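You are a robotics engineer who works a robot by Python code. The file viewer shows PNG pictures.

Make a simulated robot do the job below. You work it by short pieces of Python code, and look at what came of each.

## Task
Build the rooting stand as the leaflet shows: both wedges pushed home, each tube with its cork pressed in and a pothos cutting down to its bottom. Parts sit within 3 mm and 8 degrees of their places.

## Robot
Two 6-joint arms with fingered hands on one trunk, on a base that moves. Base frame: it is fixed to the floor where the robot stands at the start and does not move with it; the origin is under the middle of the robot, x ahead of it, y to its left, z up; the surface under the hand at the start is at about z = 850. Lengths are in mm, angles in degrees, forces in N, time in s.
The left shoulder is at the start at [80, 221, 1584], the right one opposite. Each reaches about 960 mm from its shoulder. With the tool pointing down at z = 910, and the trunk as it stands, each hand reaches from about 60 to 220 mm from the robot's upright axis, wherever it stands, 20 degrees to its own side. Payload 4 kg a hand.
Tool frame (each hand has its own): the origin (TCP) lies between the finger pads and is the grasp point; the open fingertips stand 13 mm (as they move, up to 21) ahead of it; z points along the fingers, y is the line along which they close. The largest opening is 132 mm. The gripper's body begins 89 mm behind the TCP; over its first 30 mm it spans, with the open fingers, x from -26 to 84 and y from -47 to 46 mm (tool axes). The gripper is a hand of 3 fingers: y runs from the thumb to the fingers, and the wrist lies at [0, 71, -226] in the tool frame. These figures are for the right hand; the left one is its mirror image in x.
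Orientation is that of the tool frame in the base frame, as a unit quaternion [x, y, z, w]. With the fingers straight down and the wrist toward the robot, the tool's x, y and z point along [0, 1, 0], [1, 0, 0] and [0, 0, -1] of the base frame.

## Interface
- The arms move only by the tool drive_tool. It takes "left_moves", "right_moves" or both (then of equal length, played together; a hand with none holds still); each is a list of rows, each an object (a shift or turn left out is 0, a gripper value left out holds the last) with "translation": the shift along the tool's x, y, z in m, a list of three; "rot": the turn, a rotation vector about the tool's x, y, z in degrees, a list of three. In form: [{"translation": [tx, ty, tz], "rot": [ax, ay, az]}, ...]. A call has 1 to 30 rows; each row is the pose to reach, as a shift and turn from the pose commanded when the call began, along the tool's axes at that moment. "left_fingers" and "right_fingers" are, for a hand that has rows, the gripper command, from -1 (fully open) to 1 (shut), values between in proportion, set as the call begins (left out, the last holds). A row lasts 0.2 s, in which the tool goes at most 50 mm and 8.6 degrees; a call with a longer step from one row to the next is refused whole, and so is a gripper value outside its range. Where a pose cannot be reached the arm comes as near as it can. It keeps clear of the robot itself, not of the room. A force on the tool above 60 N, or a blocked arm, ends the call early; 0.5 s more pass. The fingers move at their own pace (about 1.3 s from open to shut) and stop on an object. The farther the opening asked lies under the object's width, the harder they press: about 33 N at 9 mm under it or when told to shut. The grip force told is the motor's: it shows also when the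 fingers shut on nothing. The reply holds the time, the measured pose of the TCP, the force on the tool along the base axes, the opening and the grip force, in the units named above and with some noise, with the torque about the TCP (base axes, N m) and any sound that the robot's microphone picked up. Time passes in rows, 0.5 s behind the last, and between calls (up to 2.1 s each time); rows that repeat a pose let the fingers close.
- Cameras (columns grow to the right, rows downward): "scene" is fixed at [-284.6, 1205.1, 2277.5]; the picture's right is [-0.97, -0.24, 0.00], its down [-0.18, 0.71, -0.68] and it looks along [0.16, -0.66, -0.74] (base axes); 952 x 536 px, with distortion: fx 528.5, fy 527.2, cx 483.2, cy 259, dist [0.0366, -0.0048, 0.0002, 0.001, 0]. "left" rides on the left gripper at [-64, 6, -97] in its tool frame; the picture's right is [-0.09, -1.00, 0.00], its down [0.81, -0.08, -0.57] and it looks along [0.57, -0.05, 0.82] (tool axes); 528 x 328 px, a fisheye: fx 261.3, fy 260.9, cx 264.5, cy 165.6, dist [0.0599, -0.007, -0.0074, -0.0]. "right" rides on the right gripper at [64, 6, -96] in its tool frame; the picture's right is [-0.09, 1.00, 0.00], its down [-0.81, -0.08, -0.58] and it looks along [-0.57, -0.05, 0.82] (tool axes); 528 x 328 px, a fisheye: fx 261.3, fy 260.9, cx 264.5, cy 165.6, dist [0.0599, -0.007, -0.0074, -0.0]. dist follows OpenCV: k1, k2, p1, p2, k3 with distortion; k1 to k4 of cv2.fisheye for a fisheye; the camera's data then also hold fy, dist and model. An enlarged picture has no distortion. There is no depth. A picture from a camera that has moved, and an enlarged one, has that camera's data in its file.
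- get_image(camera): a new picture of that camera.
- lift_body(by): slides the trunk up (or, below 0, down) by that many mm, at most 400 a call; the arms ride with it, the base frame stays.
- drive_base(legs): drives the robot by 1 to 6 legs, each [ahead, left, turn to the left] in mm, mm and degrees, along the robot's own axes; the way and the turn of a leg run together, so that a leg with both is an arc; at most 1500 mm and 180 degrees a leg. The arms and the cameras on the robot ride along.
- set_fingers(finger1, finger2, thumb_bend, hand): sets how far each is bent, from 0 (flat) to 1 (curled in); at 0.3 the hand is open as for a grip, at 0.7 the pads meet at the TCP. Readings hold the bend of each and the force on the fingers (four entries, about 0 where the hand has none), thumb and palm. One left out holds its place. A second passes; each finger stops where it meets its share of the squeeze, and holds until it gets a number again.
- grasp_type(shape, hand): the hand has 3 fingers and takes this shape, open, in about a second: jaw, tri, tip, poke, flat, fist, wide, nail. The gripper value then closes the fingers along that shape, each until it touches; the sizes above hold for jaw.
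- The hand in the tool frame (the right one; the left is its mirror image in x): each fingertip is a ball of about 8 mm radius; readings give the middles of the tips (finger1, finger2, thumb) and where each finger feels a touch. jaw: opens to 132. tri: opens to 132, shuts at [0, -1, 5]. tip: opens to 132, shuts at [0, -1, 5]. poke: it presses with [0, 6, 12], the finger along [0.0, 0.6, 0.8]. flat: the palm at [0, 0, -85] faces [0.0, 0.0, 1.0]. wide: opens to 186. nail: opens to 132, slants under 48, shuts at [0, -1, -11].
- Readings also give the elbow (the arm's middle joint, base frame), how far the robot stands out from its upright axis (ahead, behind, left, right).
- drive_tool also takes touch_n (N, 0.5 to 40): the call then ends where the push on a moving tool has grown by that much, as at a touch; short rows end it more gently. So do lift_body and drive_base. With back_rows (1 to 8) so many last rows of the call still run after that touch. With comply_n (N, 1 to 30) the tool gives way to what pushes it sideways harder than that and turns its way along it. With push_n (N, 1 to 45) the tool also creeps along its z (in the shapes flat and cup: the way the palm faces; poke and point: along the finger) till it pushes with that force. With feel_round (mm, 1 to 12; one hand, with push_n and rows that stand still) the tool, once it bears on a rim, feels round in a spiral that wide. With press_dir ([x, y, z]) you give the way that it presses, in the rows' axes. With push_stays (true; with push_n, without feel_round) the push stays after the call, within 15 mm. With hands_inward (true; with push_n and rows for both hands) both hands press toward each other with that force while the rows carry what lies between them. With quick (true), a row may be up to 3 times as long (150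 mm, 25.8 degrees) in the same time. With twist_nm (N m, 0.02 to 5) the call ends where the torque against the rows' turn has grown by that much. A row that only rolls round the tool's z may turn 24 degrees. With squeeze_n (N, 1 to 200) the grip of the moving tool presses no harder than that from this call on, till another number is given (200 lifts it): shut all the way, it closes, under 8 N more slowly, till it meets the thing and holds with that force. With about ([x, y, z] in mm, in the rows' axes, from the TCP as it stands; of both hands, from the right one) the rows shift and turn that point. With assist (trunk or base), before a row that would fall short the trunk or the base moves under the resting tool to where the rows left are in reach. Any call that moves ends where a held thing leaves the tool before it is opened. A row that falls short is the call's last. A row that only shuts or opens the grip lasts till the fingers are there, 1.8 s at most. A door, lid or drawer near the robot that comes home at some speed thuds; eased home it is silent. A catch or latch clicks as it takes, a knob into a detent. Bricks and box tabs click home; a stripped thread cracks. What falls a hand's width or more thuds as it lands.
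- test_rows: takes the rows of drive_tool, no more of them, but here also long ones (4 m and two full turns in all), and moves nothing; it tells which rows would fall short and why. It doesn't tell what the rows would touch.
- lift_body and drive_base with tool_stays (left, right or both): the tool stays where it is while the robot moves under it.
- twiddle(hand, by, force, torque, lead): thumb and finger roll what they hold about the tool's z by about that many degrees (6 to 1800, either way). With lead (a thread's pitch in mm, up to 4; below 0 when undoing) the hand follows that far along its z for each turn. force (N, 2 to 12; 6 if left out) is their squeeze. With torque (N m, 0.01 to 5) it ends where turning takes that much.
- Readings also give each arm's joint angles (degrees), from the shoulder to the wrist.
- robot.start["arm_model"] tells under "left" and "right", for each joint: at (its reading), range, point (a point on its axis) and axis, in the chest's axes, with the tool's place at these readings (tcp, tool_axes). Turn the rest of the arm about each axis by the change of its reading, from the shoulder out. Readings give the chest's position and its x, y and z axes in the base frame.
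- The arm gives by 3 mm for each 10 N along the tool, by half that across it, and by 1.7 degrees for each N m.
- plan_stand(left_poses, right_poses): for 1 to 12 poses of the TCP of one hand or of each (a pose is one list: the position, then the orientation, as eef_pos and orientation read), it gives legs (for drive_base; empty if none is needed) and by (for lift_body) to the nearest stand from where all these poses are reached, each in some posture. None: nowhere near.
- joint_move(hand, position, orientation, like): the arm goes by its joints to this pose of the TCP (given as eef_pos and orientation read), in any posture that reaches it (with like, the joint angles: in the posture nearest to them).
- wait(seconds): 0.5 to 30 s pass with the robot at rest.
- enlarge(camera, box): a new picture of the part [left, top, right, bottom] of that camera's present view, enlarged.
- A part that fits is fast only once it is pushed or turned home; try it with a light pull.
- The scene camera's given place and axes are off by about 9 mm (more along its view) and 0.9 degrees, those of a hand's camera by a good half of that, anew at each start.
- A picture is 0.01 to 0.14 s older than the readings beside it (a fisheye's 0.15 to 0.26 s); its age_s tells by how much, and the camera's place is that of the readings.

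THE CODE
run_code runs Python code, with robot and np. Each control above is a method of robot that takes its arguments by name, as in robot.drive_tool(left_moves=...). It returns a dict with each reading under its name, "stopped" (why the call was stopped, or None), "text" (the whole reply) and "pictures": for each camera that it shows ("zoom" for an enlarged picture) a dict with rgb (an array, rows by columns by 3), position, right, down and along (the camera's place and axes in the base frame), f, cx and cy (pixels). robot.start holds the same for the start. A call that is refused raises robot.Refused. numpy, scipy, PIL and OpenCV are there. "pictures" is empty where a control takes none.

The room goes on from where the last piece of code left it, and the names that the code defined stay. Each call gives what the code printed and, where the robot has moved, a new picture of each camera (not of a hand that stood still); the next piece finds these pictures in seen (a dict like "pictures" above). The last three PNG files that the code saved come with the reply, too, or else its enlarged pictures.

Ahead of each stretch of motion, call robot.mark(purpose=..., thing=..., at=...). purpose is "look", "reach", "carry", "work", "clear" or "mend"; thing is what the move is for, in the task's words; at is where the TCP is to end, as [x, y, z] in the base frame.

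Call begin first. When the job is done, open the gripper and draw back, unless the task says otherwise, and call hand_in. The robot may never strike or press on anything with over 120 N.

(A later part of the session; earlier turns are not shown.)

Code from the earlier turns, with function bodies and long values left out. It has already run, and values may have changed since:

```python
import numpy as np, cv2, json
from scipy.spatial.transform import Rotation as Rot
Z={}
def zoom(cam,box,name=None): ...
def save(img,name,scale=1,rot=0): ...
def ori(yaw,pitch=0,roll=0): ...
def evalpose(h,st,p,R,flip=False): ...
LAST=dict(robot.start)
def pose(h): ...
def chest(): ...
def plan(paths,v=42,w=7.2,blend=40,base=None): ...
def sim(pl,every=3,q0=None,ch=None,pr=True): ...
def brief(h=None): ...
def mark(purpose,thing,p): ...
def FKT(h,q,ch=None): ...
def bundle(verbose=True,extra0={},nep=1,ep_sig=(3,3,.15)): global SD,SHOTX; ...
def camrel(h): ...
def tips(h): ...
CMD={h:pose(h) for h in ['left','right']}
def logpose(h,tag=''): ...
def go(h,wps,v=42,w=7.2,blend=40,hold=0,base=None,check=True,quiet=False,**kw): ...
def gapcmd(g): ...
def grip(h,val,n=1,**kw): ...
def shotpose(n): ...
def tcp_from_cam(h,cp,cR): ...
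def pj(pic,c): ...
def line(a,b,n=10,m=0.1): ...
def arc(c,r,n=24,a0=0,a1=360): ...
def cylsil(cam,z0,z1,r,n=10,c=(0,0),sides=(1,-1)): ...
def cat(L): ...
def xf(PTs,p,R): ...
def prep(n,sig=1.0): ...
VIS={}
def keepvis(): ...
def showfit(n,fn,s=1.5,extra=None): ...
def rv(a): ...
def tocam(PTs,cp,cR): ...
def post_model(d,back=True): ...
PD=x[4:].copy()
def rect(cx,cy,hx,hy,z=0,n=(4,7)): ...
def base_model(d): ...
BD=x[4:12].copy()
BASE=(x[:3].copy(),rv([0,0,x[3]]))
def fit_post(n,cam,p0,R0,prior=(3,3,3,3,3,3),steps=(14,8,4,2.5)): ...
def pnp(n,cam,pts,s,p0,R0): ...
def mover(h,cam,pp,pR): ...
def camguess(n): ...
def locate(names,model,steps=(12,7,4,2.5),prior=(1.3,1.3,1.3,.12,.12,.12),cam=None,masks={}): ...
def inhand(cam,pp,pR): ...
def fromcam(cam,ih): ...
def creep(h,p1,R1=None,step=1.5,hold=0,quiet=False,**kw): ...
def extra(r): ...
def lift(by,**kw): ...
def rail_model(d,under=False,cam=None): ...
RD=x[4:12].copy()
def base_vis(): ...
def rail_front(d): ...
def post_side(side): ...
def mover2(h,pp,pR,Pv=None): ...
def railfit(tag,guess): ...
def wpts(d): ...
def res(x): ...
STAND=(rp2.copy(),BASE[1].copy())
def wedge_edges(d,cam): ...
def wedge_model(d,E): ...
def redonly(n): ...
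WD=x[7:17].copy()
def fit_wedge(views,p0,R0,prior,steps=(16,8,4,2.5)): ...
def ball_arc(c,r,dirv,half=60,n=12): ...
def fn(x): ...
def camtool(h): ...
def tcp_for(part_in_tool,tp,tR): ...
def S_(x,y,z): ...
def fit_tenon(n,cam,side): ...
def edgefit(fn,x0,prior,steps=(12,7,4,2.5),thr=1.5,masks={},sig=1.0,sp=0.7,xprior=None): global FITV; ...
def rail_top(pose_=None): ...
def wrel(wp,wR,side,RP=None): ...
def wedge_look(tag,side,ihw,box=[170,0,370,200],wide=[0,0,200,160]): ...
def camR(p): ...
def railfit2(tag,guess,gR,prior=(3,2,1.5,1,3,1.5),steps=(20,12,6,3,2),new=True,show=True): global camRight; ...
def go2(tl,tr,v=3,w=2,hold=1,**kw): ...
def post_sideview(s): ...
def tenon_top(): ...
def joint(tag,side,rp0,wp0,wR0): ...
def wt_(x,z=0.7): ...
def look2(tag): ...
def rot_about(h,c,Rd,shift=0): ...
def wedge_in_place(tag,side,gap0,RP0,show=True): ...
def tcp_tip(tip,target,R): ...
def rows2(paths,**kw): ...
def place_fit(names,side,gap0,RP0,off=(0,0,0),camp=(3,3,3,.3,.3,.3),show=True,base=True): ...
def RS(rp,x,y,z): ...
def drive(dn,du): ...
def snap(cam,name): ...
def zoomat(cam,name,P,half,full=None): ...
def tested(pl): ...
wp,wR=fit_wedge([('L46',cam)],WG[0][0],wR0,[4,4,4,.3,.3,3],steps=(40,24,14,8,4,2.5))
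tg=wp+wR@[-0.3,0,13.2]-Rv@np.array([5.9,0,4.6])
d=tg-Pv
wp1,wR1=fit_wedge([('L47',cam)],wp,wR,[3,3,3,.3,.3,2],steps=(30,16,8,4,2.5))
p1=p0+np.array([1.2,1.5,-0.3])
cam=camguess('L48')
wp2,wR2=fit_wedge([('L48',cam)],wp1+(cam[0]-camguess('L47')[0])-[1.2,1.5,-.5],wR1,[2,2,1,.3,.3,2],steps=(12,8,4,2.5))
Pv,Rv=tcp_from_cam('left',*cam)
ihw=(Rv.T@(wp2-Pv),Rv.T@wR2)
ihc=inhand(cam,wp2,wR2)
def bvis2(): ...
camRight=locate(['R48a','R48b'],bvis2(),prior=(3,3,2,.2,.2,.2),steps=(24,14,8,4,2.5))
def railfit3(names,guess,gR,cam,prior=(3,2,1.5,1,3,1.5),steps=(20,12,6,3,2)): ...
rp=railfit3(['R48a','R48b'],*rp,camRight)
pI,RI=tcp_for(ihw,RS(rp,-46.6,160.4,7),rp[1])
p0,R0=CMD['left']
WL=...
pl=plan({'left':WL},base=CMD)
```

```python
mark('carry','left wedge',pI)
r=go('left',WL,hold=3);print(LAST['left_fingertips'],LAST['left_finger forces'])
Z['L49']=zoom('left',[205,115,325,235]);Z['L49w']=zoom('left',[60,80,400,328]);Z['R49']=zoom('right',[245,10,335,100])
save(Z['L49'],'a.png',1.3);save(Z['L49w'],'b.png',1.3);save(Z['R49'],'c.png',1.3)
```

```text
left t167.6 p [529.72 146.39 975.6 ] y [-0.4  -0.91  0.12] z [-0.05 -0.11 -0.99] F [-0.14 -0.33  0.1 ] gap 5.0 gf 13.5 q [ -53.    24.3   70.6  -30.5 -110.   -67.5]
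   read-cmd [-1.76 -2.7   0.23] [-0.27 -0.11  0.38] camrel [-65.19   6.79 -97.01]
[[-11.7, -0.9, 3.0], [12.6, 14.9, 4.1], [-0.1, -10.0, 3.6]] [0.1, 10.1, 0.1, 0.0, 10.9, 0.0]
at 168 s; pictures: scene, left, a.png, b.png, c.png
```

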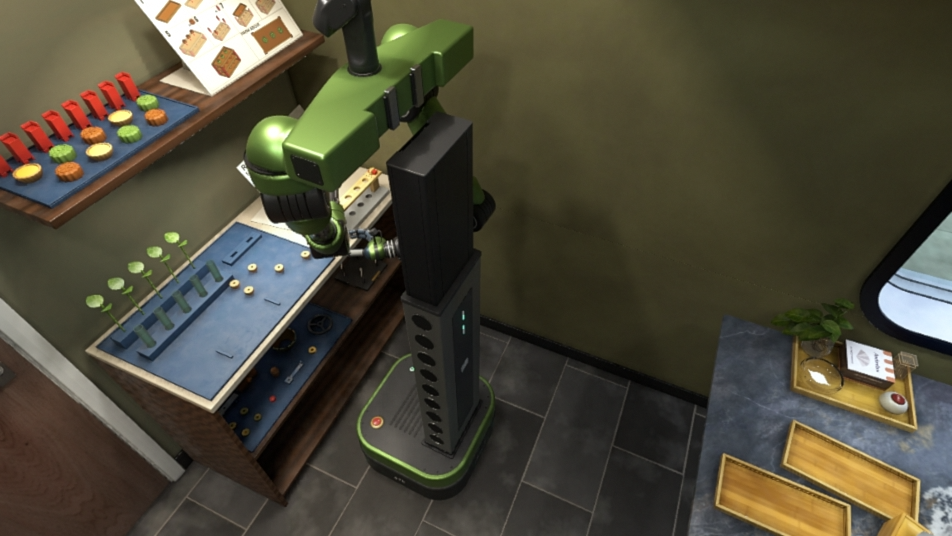

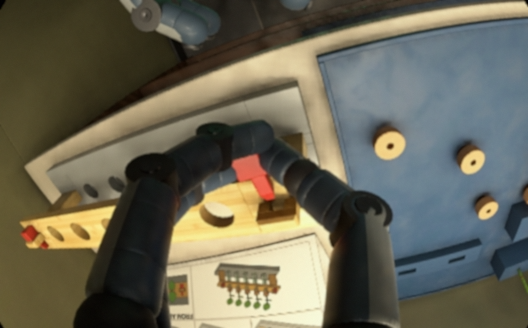

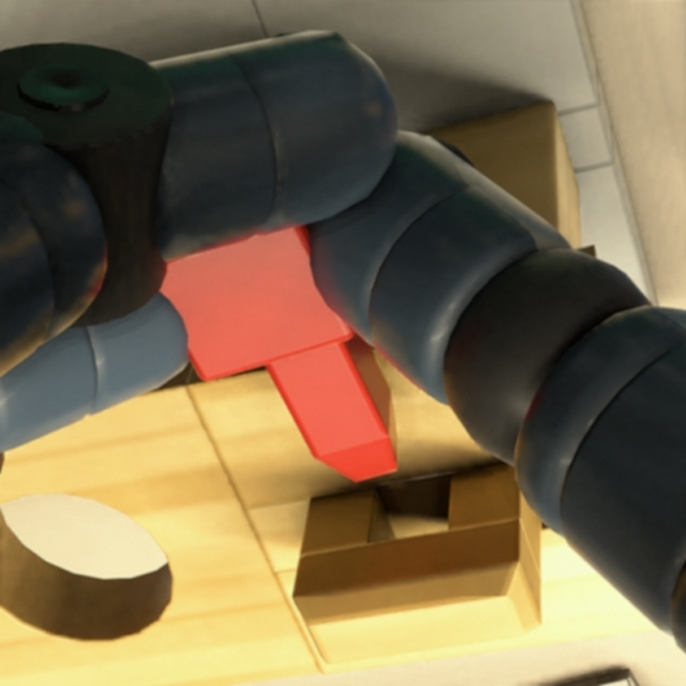

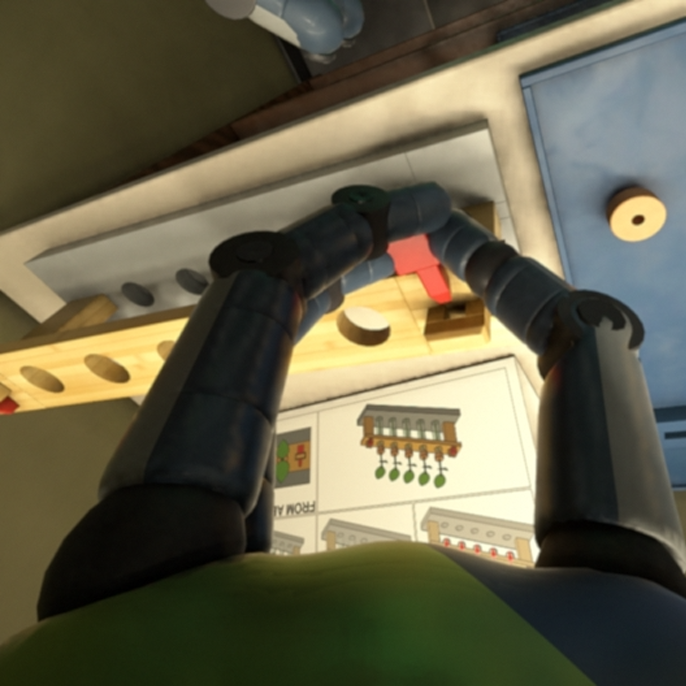

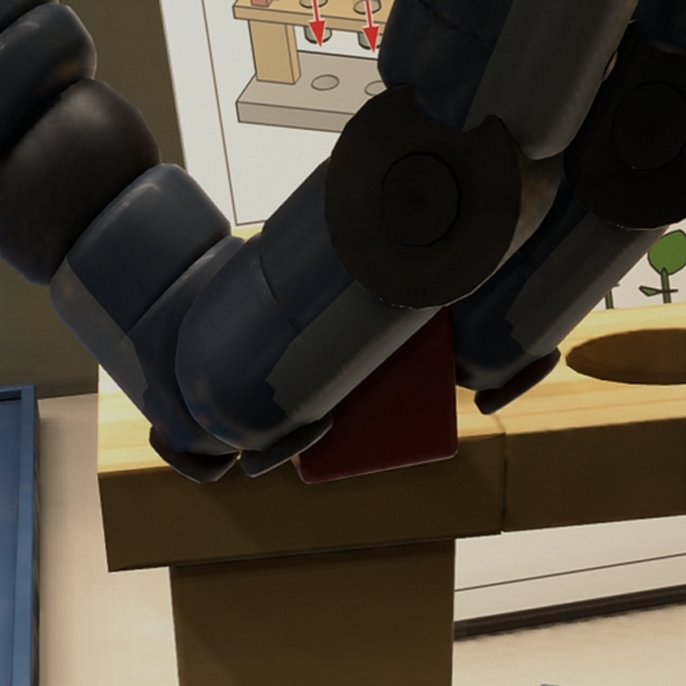

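```python
def tenon_front():
    return cat([line((-5,-13,15.2),(-5,13,15.2),12),line((-5,-13,9.5),(-5,13,9.5),12),line((-5,4.8,0),(-5,4.8,9.5),6,.15),line((-5,-4.8,0),(-5,-4.8,9.5),6,.15),line((-5,13.1,0),(-5,13.1,15),8),line((-5,-13.1,0),(-5,-13.1,15),8),line((-5,-13,0),(-5,-5,0),4),line((-5,13,0),(-5,5,0),4)])
def fit_ins(tag,rp,wp0,wR0,side=1,show=True,steps=(24,14,8,4,2.5),off=(0,0,0),railp=(1.5,.3,.2,.1,1,.3)):
    nL=['L'+tag,'L%sw'%tag];nR='R'+tag;cL=camguess(nL[0]);cL=(cL[0]+np.array(off,float),cL[1])
    EL=wedge_edges(WD,wR0.T@(cL[0]-wp0));o=wpts(WD)
    wl=wedge_model(WD,[e for e in EL if e[0][0] in 'skt' or (e[0][1]=='t' and e[1][1]=='t')])
    wl=cat([wl,line(o['ftp'],o['ftm'],6),line(o['ftm'],o['btm'],6),line(o['ktp'],o['ktm'],4),line(o['stp'],o['ktp'],6)])
    wr=cat([line(o['bbp'],o['bbm'],10,.12),line(o['bbm'],o['btm'],8,.12)])
    hw,hl=BD[:2];bm=xf(cat([line((-hw,-186,0),(-hw,186,0),70,.01),line((-hw,hl,0),(-hw+30,hl,0),8)]+[arc((0,BD[2]*k,0),BD[3],20) for k in (-2,-1)]),*BASE)
    rt=cat([line((25.05,-186,0),(25.05,186,0),90,.01),line((-25.05,-186,0),(-25.05,60,0),50,.01)]+[arc((0,RD[2]*k,0),RD[3],28) for k in (-2,-1,2)])
    rr_=cat([line((-25.05,100,-11.71),(-25.05,186,-11.71),24,.03),line((-25.05,100,0),(-25.05,135,0),10,.03),line((-25.05,178,0),(-25.05,186,0),4,.1),line((-25.05,186.68,0),(-25.05,186.68,-11.7),6),line((-25.05,186.68,0),(25,186.68,0),8),arc((0,RD[2]*2,0),RD[3],28)])
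    def parts(x):
        ra=(rp[0]+x[6:9],rv(x[9:12])@rp[1]);return (cL[0]+x[:3],rv(x[3:6])@cL[1]),ra,(wp0+x[:3]+x[12:15],rv(x[15:18])@wR0),(ra[0]+ra[1]@[x[18],side*160.4+x[19],x[20]],ra[1])
    def fn(x):
        c,ra,we,te=parts(x);m=cat([bm,xf(rt,*ra),xf(wl,*we),xf(tenon_front(),*te)]);D={n:tocam(m,*c) for n in nL}
        D[nR]=tocam(cat([xf(wr,*we),xf(rr_,*ra)]),*camRight);return D
    x,sd,info=edgefit(fn,np.zeros(21),[3,3,3,.3,.3,.3]+list(railp)+[1,1,.8,4,3,2,.4,.4,.3],steps=steps);keepvis()
    c,ra,we,te=parts(x);print(info,'cam',x[:6],'rail',x[6:12],'ten',x[18:],'sd',sd[12:18]);wrel(*we,side,(ra[0]+ra[1]@[x[18],x[19],0],ra[1]))
    if show: showfit(nL[0],'a.png',1.3);showfit(nL[1],'b.png',1.3);showfit(nR,'c.png',1.3)
    VIS.clear();return c,(ra[0]+ra[1]@[x[18],x[19],0],ra[1]),we
cam=camguess('L49');w0=fromcam(cam,ihc)
c,ra,we=fit_ins('49',rp,*w0)
```

```text
n=588/1014 in=491 med=0.32 cam [ 2.99  4.59 -0.15 -0.08  0.37 -0.07] rail [-0.12  1.35  0.33  0.    0.02  0.2 ] ten [0.51 1.03 0.18] sd [0.19 0.15 0.31 0.26 0.18 0.17]
head [-48.7   -4.07   6.89] tip [-17.14  -2.82   6.1 ] gap head-tenon 36.7 [ 2.26  1.44 -4.64]
at 168 s; pictures: a.png, b.png, c.png
```

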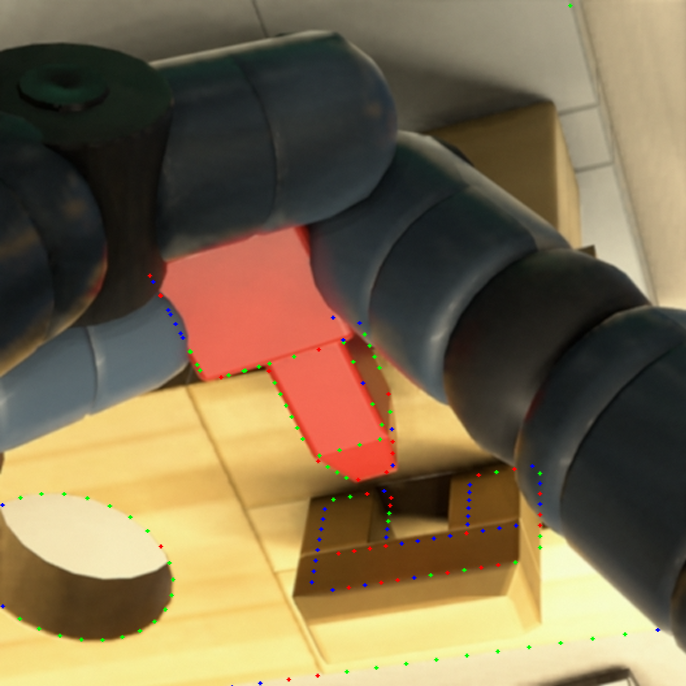

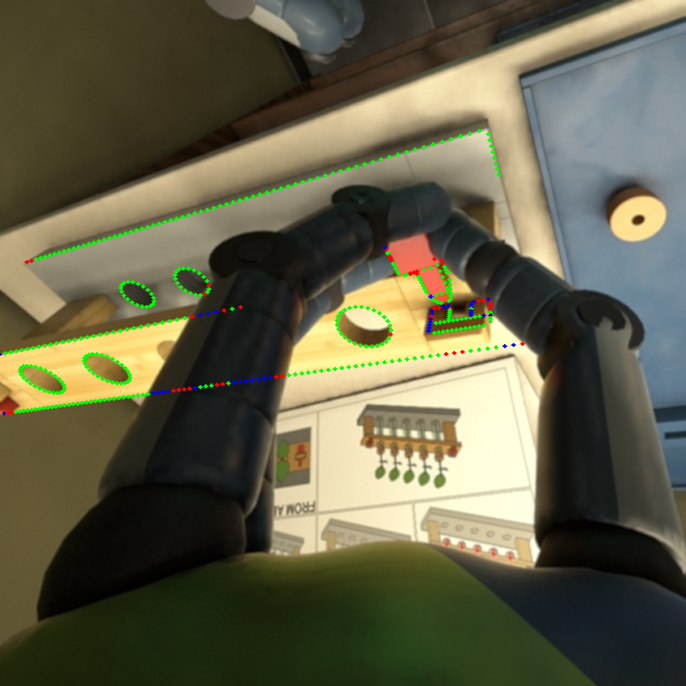

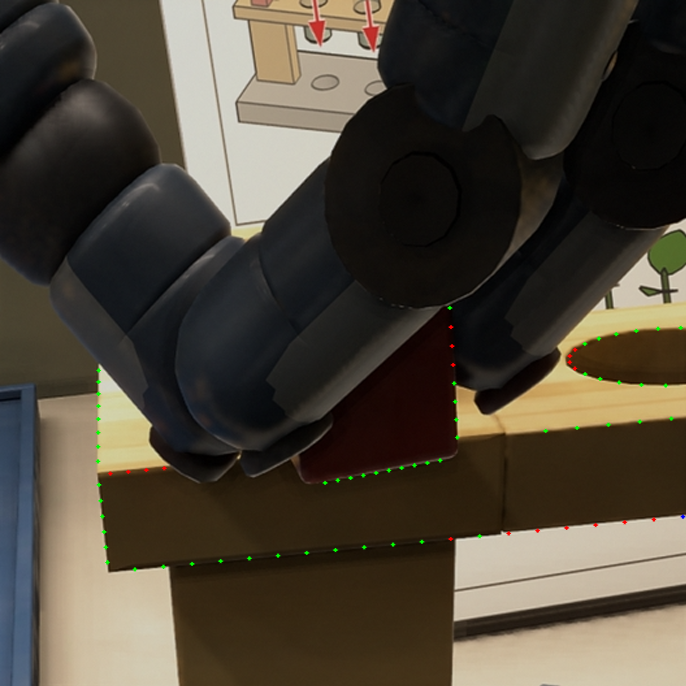

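```python
def fit_ins(tag,rp,wp0,wR0,side=1,show=True,steps=(24,14,8,4,2.5),off=(0,0,0),railp=(1.5,.3,.2,.1,1,.3),ten=(0,0),wprior=(1,1,.8,4,3,2),new=True):
    nL=['L'+tag,'L%sw'%tag];nR='R'+tag;cL=camguess(nL[0]);cL=(cL[0]+np.array(off,float),cL[1])
    EL=wedge_edges(WD,wR0.T@(cL[0]-wp0));o=wpts(WD)
    wl=wedge_model(WD,[e for e in EL if e[0][0] in 'skt'])
    wl=cat([wl,line(o['ftp'],o['ftm'],8),line(o['ftm'],o['ftm']+[-3,0,0],3),line(o['ktp'],o['ktm'],4),line(o['stp'],o['ktp'],6)])
    wr=cat([line(o['bbp'],o['bbm'],10,.12),line(o['bbm'],o['btm'],8,.12)])
    hw,hl=BD[:2];bm=xf(cat([line((-hw,-186,0),(-hw,186,0),70,.01),line((-hw,hl,0),(-hw+30,hl,0),8)]+[arc((0,BD[2]*k,0),BD[3],20) for k in (-2,-1)]),*BASE)
    rt=cat([line((25.05,-186,0),(25.05,186,0),90,.01),line((-25.05,-186,0),(-25.05,0,0),40,.01)]+[arc((0,RD[2]*k,0),RD[3],28) for k in (-2,-1,2)])
    rr_=cat([line((-25.05,100,-11.71),(-25.05,186,-11.71),24,.03),line((-25.05,100,0),(-25.05,135,0),10,.03),line((-25.05,178,0),(-25.05,186,0),4,.1),line((-25.05,186.68,0),(-25.05,186.68,-11.7),6),line((-25.05,186.68,0),(25,186.68,0),8),arc((0,RD[2]*2,0),RD[3],28)])
    def parts(x):
        ra=(rp[0]+x[6:9],rv(x[9:12])@rp[1]);return (cL[0]+x[:3],rv(x[3:6])@cL[1]),ra,(wp0+x[:3]+x[12:15],rv(x[15:18])@wR0),(ra[0]+ra[1]@[ten[0]+x[18],side*160.4+ten[1]+x[19],x[20]],ra[1])
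    def fn(x):
        c,ra,we,te=parts(x);m=cat([bm,xf(rt,*ra),xf(wl,*we),xf(tenon_front(),*te)]);D={n:tocam(m,*c) for n in nL}
        D[nR]=tocam(cat([xf(wr,*we),xf(rr_,*ra)]),camRight[0]+x[21:24],camRight[1]);return D
    x,sd,info=edgefit(fn,np.zeros(24),[3,3,3,.3,.3,.3]+list(railp)+list(wprior)+[.3,.3,.3,1,1,.5],steps=steps);keepvis()
    c,ra,we,te=parts(x);print(info,'cam',x[:6],'rail',x[6:12],'ten',x[18:21],'camR',x[21:],'sd',sd[12:18]);tp=(ra[0]+ra[1]@[ten[0]+x[18],ten[1]+x[19],0],ra[1]);wrel(*we,side,tp)
    if show: showfit(nL[0],'a.png',1.3);showfit(nR,'c.png',1.3)
    VIS.clear();return c,ra,tp,we
off=c[0]-camguess('L49')[0]
c,ra,tp,we=fit_ins('49',(rp[0]+[0,1,.3],rp[1]),*we,off=off,steps=(10,7,4,2.5),ten=(0.3,-0.6),railp=(1.5,1,.3,.1,1,.3))
mv=mover('left',c,*we)
for rollc in [0,-1.5]:
  for x in [-42,-23]:
    P_,R_=mv(RS(tp,x,160.4,1.0),tp[1]@rv([rollc,0.5,0]));print(rollc,x,P_,evalpose('left',(113,309,0,chest()[0][2]),P_,R_))
```

```text
n=597/968 in=538 med=0.30 cam [-0.02  0.05  0.23 -0.1   0.38 -0.09] rail [ 0.15 -0.16 -0.05 -0.12 -0.15  0.1 ] ten [ 0.07 -0.36 -0.05] camR [-0.67 -0.59 -0.04] sd [0.23 0.17 0.38 0.25 0.16 0.15]
head [-49.11  -2.12   7.39] tip [-17.6    0.21   7.32] gap head-tenon 37.1 [ 4.24  0.14 -3.68]
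0 -42 [539.14 150.47 969.38] m   7 D 643 q[ -53   26   66  -33 -108  -72] el[ 307  370 1225] wr[ 513   96 1199]
0 -23 [558.14 150.55 969.42] m   9 D 653 q[ -52   28   62  -33 -106  -72] el[ 319  364 1233] wr[ 532   96 1199]
-1.5 -42 [539.14 150.91 969.24] m   7 D 638 q[ -53   25   67  -32 -107  -72] el[ 305  376 1222] wr[ 513  102 1200]
-1.5 -23 [558.14 150.98 969.28] m   9 D 648 q[ -51   27   64  -33 -105  -73] el[ 317  369 1230] wr[ 532  102 1200]
at 168 s; pictures: a.png, c.png
```

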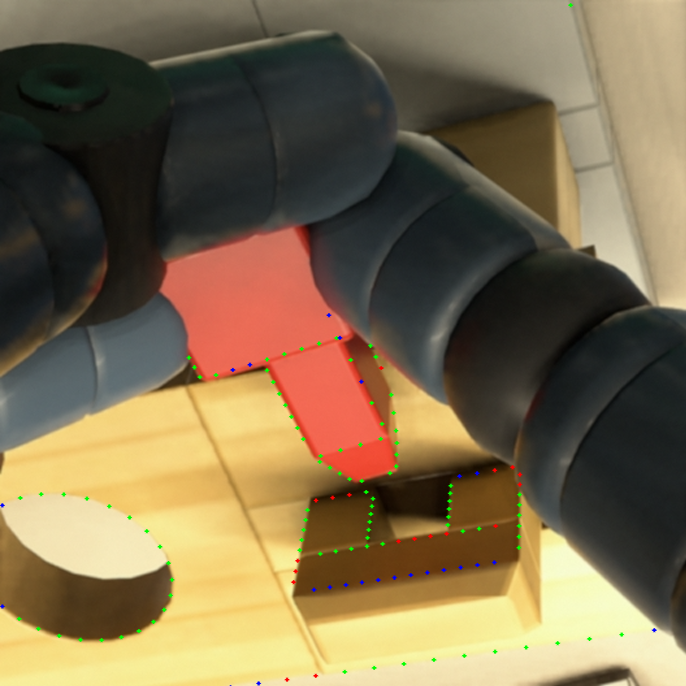

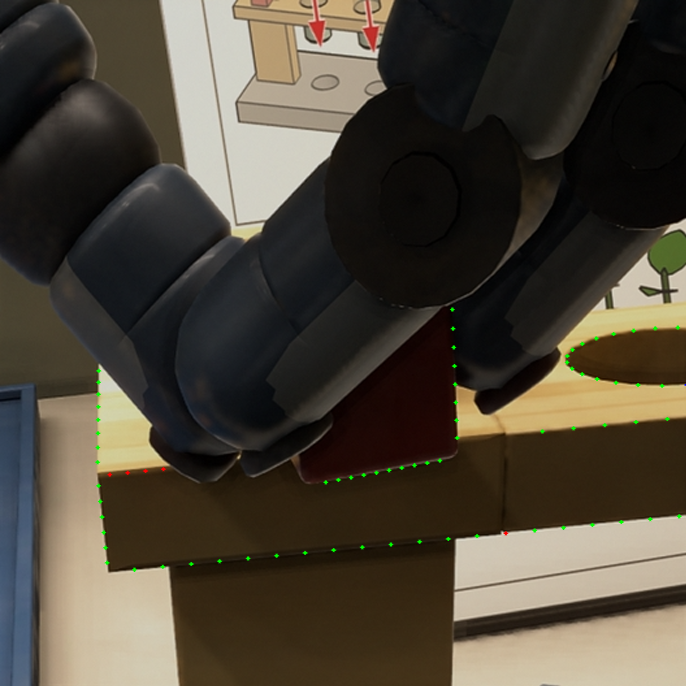

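```python
P_,R_=mv(RS(tp,-40,160.4,1.4),tp[1]@rv([0.3,0.4,0.8]))
r=creep('left',P_,R_,step=2.5,hold=3)
def look3(tag):
    Z['L'+tag]=zoom('left',[205,115,325,235]);Z['L%sw'%tag]=zoom('left',[60,80,400,328]);Z['R'+tag]=zoom('right',[245,10,335,100])
look3('50');ihc=inhand(c,*we);cam=camguess('L50');w0=fromcam((cam[0]+off,c[1]@camguess('L49')[1].T@cam[1]),ihc)
c,ra,tp,we=fit_ins('50',ra,*w0,off=off,steps=(24,14,7,4,2.5),ten=(0.3,-0.9),railp=(1.5,.5,.3,.1,1,.3),wprior=(.4,.4,.4,1.5,1.5,1.5))
```

```text
left t169.3 p [539.09 148.48 969.4 ] y [-0.45 -0.89  0.06] z [-0.06 -0.04 -1.  ] F [0.59 0.12 0.9 ] gap 5.4 gf 14.3 q [ -53.1   27.1   64.9  -33.3 -108.5  -70.7]
   moved [ 9.37  2.09 -6.2 ] asked [ 9.57  1.25 -5.57] M [0.   0.   0.01]
n=564/972 in=509 med=0.29 cam [ 0.2   0.7  -1.8  -0.2   0.33  0.03] rail [ 0.05 -0.11 -0.07 -0.08  0.05 -0.08] ten [ 0.08 -0.09 -0.08] camR [-0.47 -0.81 -0.33] sd [0.21 0.15 0.28 0.26 0.15 0.16]
head [-40.36   1.14   1.08] tip [-8.76  1.63  1.33] gap head-tenon 28.3 [ 0.89 -0.45  0.65]
at 169 s; pictures: scene, left, a.png, c.png
```

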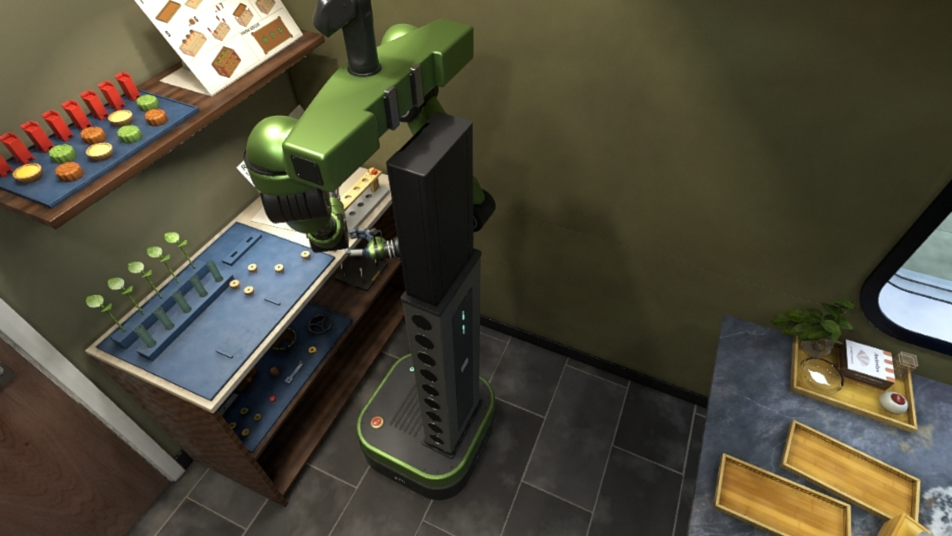

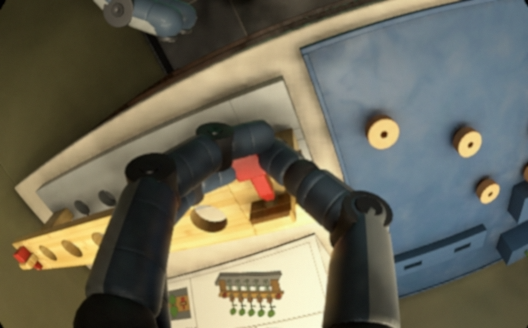

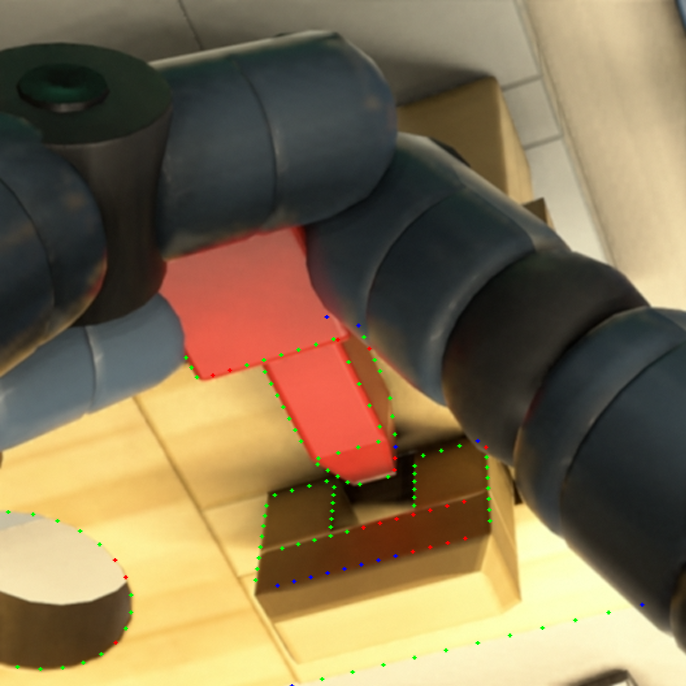

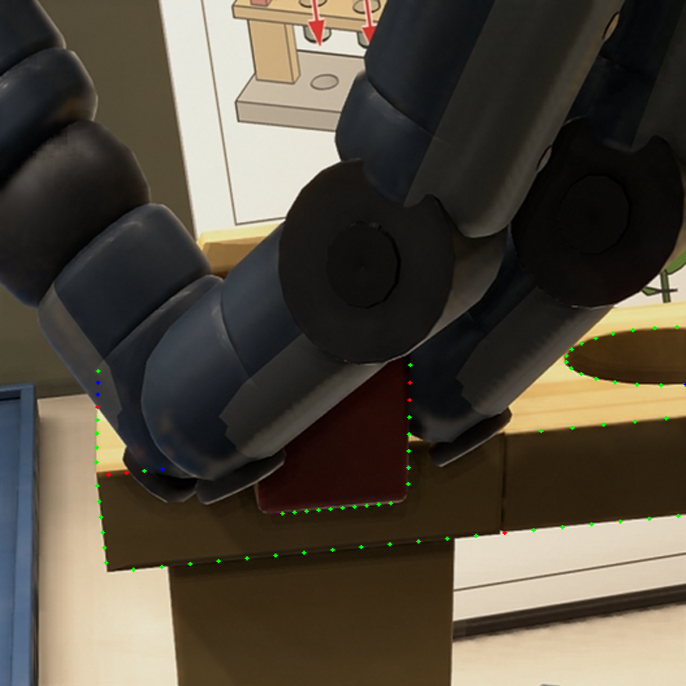

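```python
mv=mover('left',c,*we);Rt=tp[1]@rv([0.5,0,0.5])
W=[mv(RS(tp,x,160.4+y,z),Rt) for x,y,z in [(-39,.3,.8),(-37,-.2,.6),(-34.5,-.2,.6),(-32,-.2,.6),(-29,-.2,.6),(-26.5,-.2,.6),(-24.5,-.2,.6)]]
mark('work','left wedge: into the eye',W[-1][0])
r=rows2({'left':W+[W[-1]]*2},touch_n=3);brief('left')
look3('51');ihc=inhand(c,*we);cam=camguess('L51');w0=fromcam((cam[0]+off,c[1]@camguess('L50')[1].T@cam[1]),ihc)
c,ra,tp,we=fit_ins('51',ra,*w0,off=off,steps=(24,14,7,4,2.5),ten=(0.3,-0.9),railp=(2.5,1,.3,.1,1.5,.5),wprior=(.4,.4,.4,1,1,1))
```

```text
>> ["stopped in row 8 (left hand): the force on the tool changed by as much as was asked; the commanded pose now lies on the row's line, as far along as the tool got"]
left t171.3 p [550.91 147.5  970.8 ] y [-0.46 -0.89  0.07] z [-0.07 -0.04 -1.  ] F [-0.88 -0.18  1.1 ] gap 5.5 gf 14.1 q [ -52.    28.8   62.3  -33.1 -106.9  -71.8]
n=480/972 in=346 med=0.48 cam [ 0.74  0.76 -1.52 -0.22  0.24  0.  ] rail [1.67 0.04 0.56 0.08 4.61 1.59] ten [ 0.08 -0.84  0.29] camR [ 0.31 -0.96 -1.55] sd [0.29 0.15 0.3  0.27 0.19 0.18]
head [-23.64   0.71  -1.38] tip [ 7.88 -0.08  0.72] gap head-tenon 11.6 [-1.42 -3.8   0.75]
at 171 s; pictures: scene, left, a.png, c.png
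```

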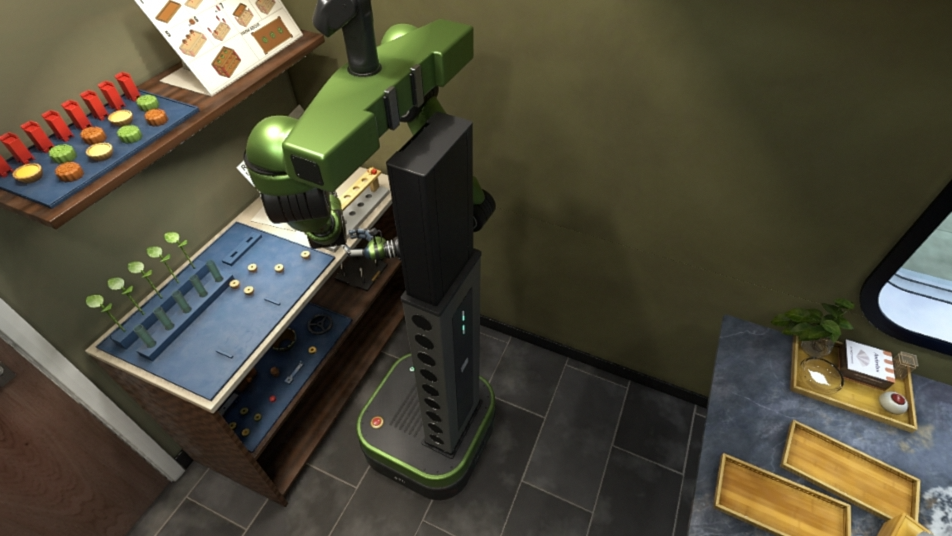

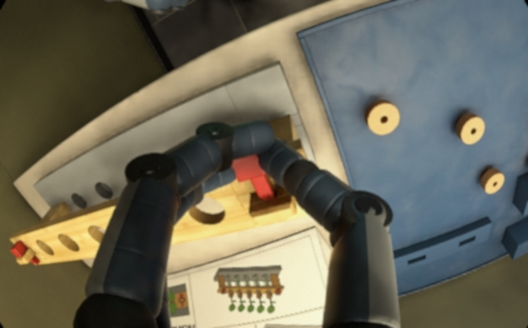

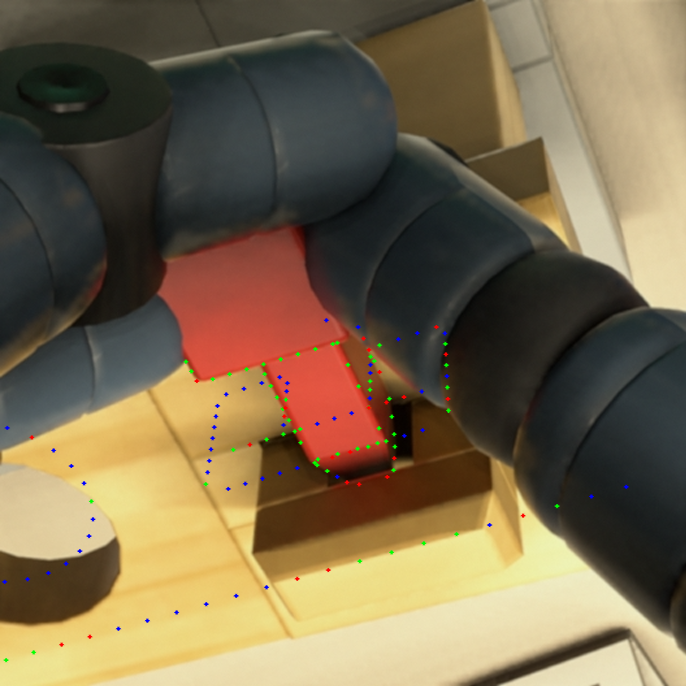

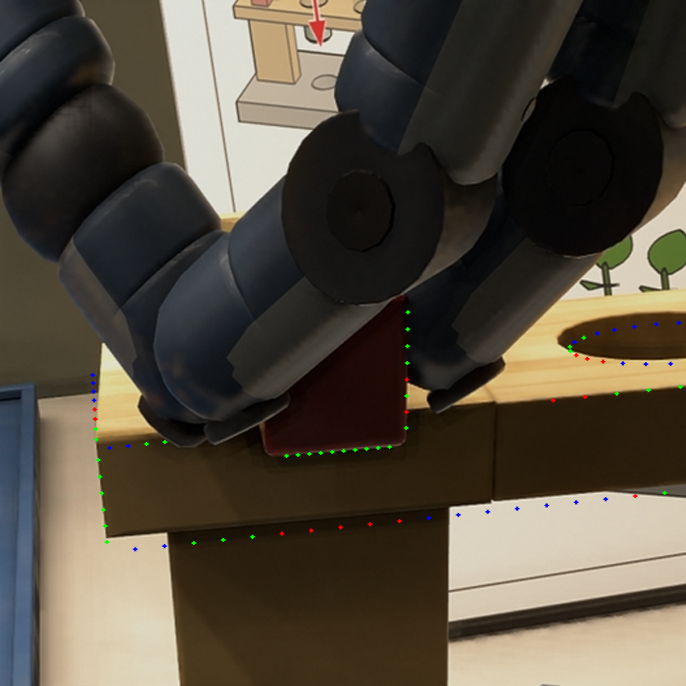

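```python
ra0=(STAND[0]+[0,0.8,0],STAND[1])
def leaned(dl,dr,du=0.8):
    a=np.degrees(np.arctan2((dl+dr)/2,82+10));return (STAND[0]+[(dl+dr)/2,du,0.3+abs(dl+dr)/2*0.05],rv([0,0,-np.degrees((dl-dr)/320.8)])@rv([0,a,0])@STAND[1])
c,ra,tp,we=fit_ins('51',leaned(7,5),*w0,off=off,steps=(30,20,12,7,4,2.5),ten=(0.3,-0.9),railp=(2.5,1,1,.3,2,1),wprior=(.4,.4,.4,1,1,1))
print(ra[0],np.degrees(Rot.from_matrix(ra[1]@BASE[1].T).as_rotvec()),RS(ra,0,160.4,0)-S_(0,160.4,0),RS(ra,0,-160.4,0)-S_(0,-160.4,0))
print(PD, LAST['left_finger forces'],LAST['left_touch'],LAST['left_moment'])
```

```text
n=541/972 in=467 med=0.31 cam [ 0.66  0.48 -0.94 -0.14  0.26  0.04] rail [-1.27  0.51 -0.05 -0.19 -2.19 -0.69] ten [0.6  0.22 0.23] camR [-0.97 -0.65 -0.47] sd [0.23 0.14 0.29 0.26 0.18 0.16]
head [-33.61  -1.16   0.51] tip [-2.02 -0.8   0.92] gap head-tenon 21.6 [ 0.65 -0.74  0.65]
[589.18 -15.2  951.14] [-0.15  1.54 -1.05] [7.67 1.31 0.13] [1.79 1.31 0.98]
[ 19.06   8.84  13.16   4.78  81.77  92.23 100.68   4.36  69.88] [0.0, 10.8, 0.0, 0.0, 11.8, 0.0] [None, [8.7, 10.6, 3.4], [2.5, -3.9, 4.8]] [0.01, -0.01, 0.0]
at 171 s; pictures: a.png, c.png
```

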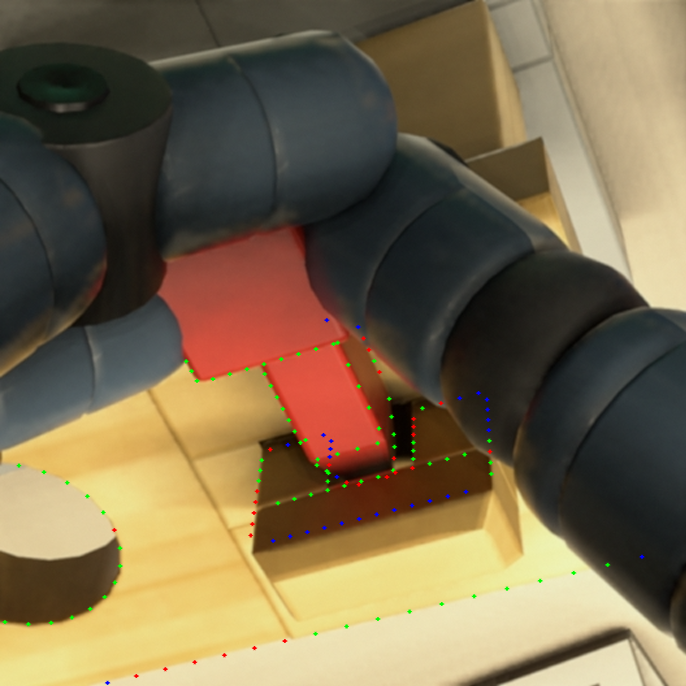

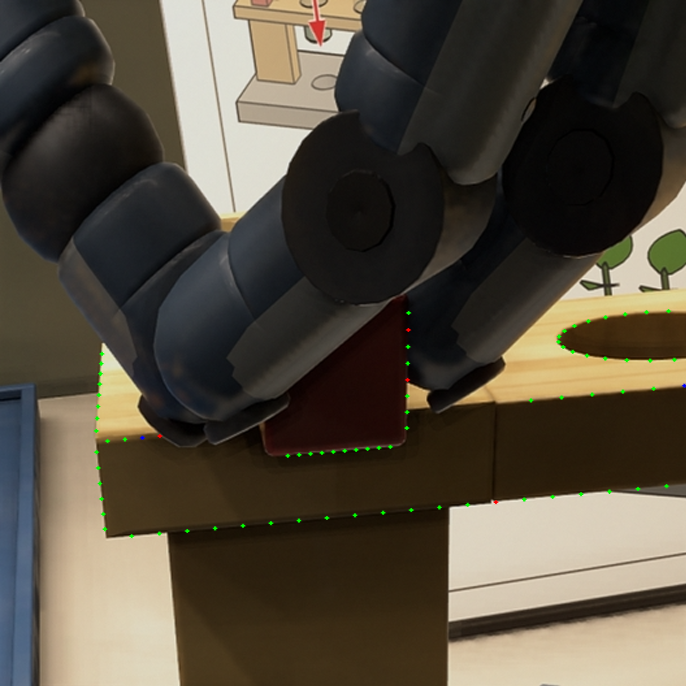

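```python
print(CMD['left'][0],pose('left')[0],W[-1][0],[w[0][0].round(1) for w in W])
CMD['left']=(np.array([pose('left')[0][0]+1.5,W[-1][0][1],W[-1][0][2]]),W[-1][1])
mark('mend','left wedge: ease it off the rail',pose('left')[0]+[0,0.8,1.1])
r=creep('left',CMD['left'][0]+[0,0.8,1.1],step=0.7,hold=4)
def refit(tag,prev,dl=None,dr=None,steps=(30,20,12,7,4,2.5)):
    global c,ra,tp,we
    look3(tag);ih=inhand(c,*we);cam=camguess('L'+tag);w0=fromcam((cam[0]+off,c[1]@camguess('L'+prev)[1].T@cam[1]),ih)
    g=ra if dl is None else leaned(dl,dr,1.2)
    c,ra,tp,we=fit_ins(tag,g,*w0,off=off,steps=steps,ten=(0.3,-0.9),railp=(2.5,1,1,.3,2,1),wprior=(.4,.4,.4,1,1,1))
    print('rail ends',RS(ra,0,160.4,0)-S_(0,160.4,0),RS(ra,0,-160.4,0)-S_(0,-160.4,0),np.degrees(Rot.from_matrix(ra[1]@BASE[1].T).as_rotvec()),'wedge z',we[0][2])
refit('52','51')
```

```text
[550.91 147.5  970.8 ] [550.91 147.5  970.8 ] [557.07 149.11 969.37] [np.float64(542.6), np.float64(544.6), np.float64(547.1), np.float64(549.6), np.float64(552.6), np.float64(555.1), np.float64(557.1)]
left t172.6 p [551.66 147.35 970.6 ] y [-0.46 -0.89  0.07] z [-0.07 -0.04 -1.  ] F [-0.31  0.04  0.1 ] gap 5.5 gf 14.0 q [ -51.9   28.7   62.5  -33.2 -107.1  -71.9]
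   moved [ 0.75 -0.16 -0.2 ] asked [0.  0.8 1.1] M [ 0.05 -0.02 -0.03]
n=544/972 in=478 med=0.29 cam [-0.76 -0.42 -1.   -0.25  0.14  0.13] rail [-0.78  0.11 -0.02 -0.03  0.68  0.05] ten [ 0.63 -0.04  0.3 ] camR [-0.65 -0.79 -0.33] sd [0.23 0.15 0.28 0.26 0.18 0.16]
head [-33.73  -0.07   0.59] tip [-2.14  0.28  1.12] gap head-tenon 21.7 [ 0.64 -0.97  1.1 ]
rail ends [6.73 1.42 0.01] [1.17 1.42 1.05] [-0.19  2.22 -1.  ] wedge z 952.4569703495713
at 173 s; pictures: scene, a.png, c.png
```

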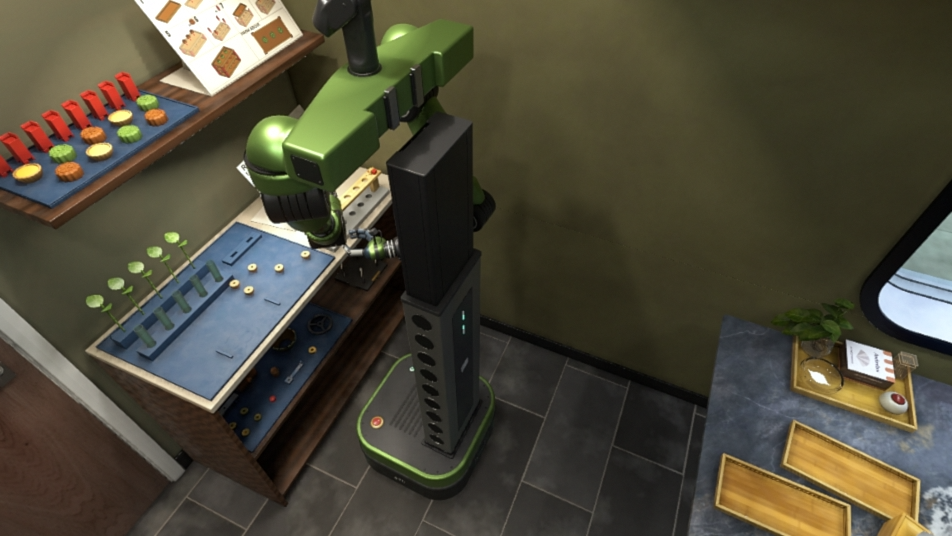

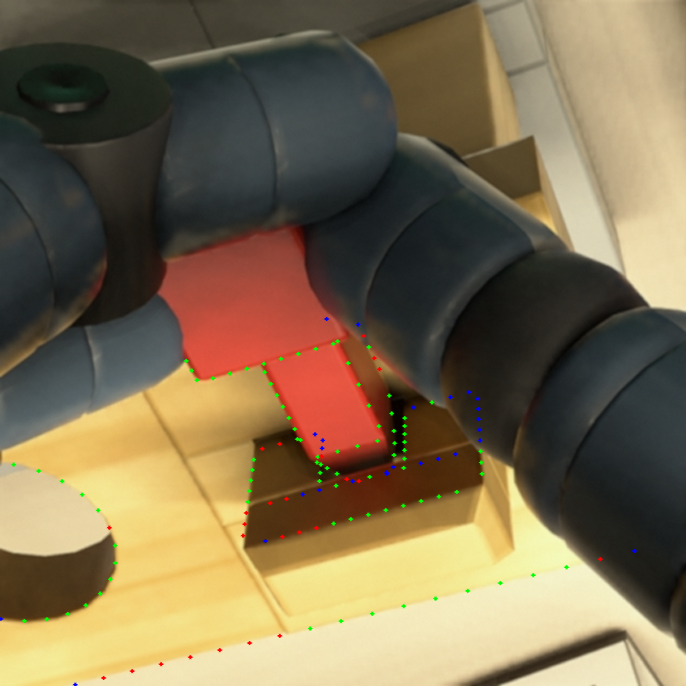

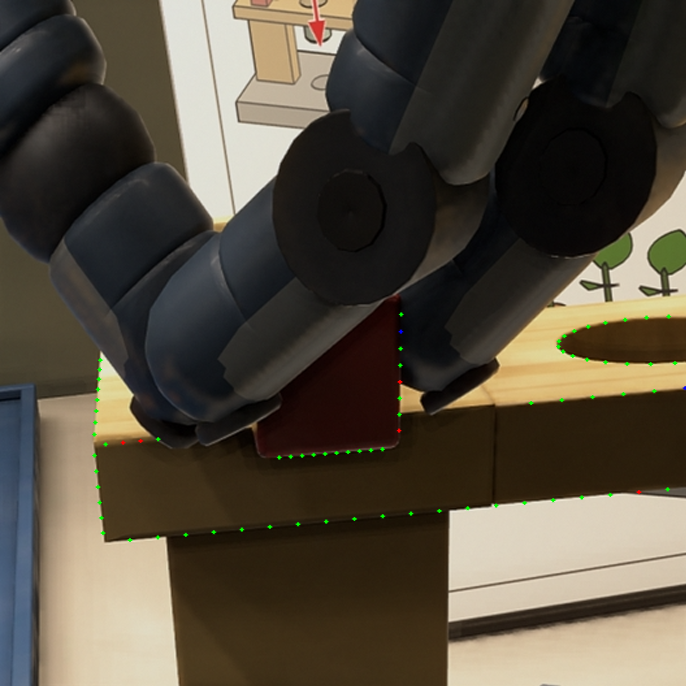

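```python
r=creep('left',CMD['left'][0]+[0,0.1,1.0],step=1.0,hold=4)
refit('53','52',3,0.5)
```

```text
left t173.9 p [552.21 147.15 970.9 ] y [-0.46 -0.89  0.07] z [-0.07 -0.04 -1.  ] F [-0.92  0.02 -0.4 ] gap 5.5 gf 14.3 q [ -51.9   28.8   62.5  -33.2 -107.1  -71.9]
   moved [ 0.55 -0.2   0.3 ] asked [0.  0.1 1. ] M [-0.01 -0.03  0.03]
n=512/972 in=430 med=0.24 cam [-0.44 -0.53 -0.69 -0.2   0.25  0.12] rail [ 2.95 -0.01  0.11 -0.11  1.94 -0.22] ten [-1.76 -1.4  -1.1 ] camR [-0.78 -0.97 -0.19] sd [0.25 0.15 0.3  0.26 0.18 0.16]
head [-30.47   1.42   0.28] tip [1.12 1.73 1.22] gap head-tenon 18.4 [ 0.58 -1.71  1.07]
rail ends [6.57 1.19 0.23] [2.82 1.18 0.77] [-0.11  3.03 -0.67] wedge z 952.7819594526318
at 174 s; pictures: scene, a.png, c.png
```

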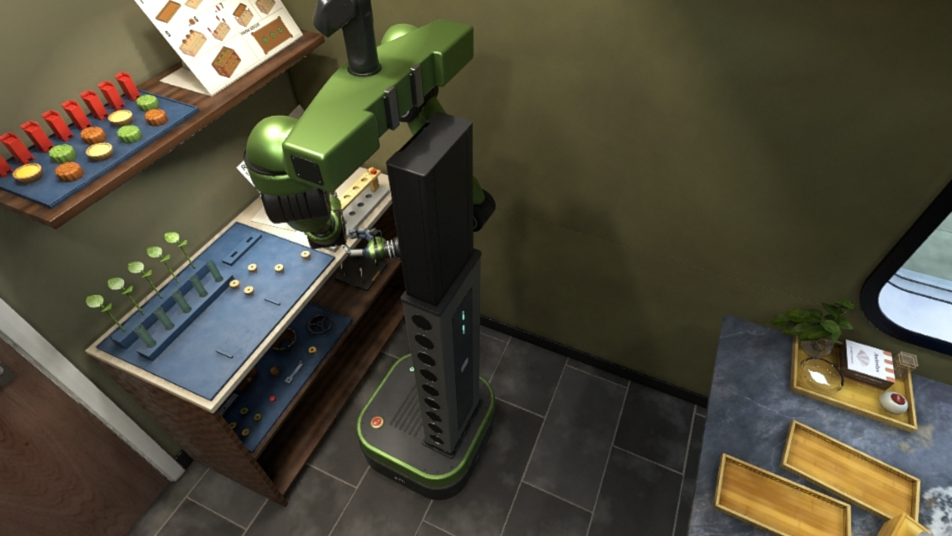

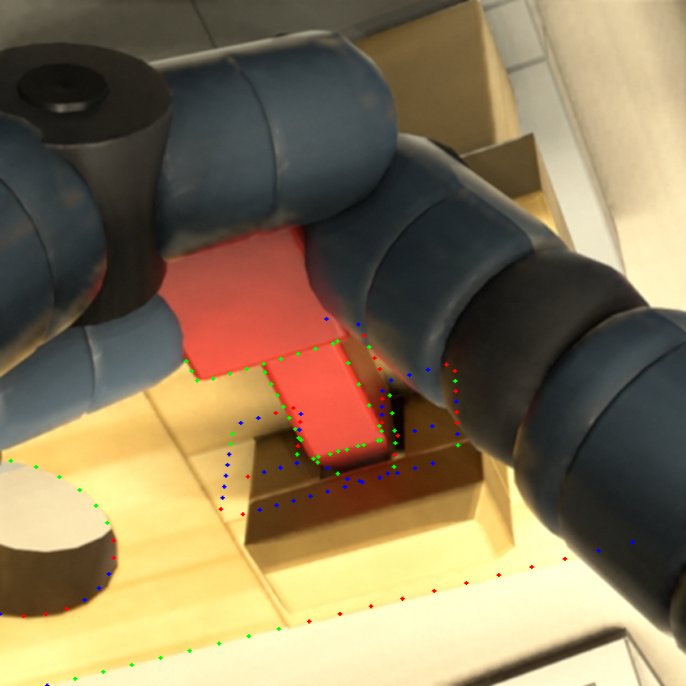

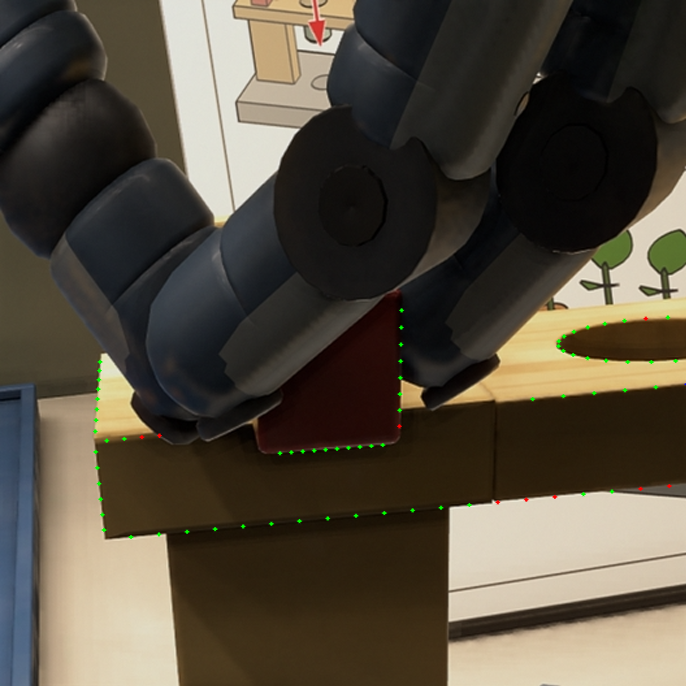

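```python
r=creep('left',CMD['left'][0]+[-4,0,0],step=1.4,hold=4)
look3('54');save(Z['L54'],'a.png',1.3);save(Z['R54'],'c.png',1.3)
```

```text
left t175.4 p [547.74 148.09 971.5 ] y [-0.46 -0.89  0.07] z [-0.07 -0.04 -1.  ] F [ 0.04  0.31 -1.5 ] gap 5.5 gf 13.9 q [ -52.3   28.2   63.5  -33.2 -107.6  -71.9]
   moved [-4.47  0.93  0.6 ] asked [-4.  0.  0.] M [-0.01 -0.    0.03]
at 175 s; pictures: scene, left, a.png, c.png
```

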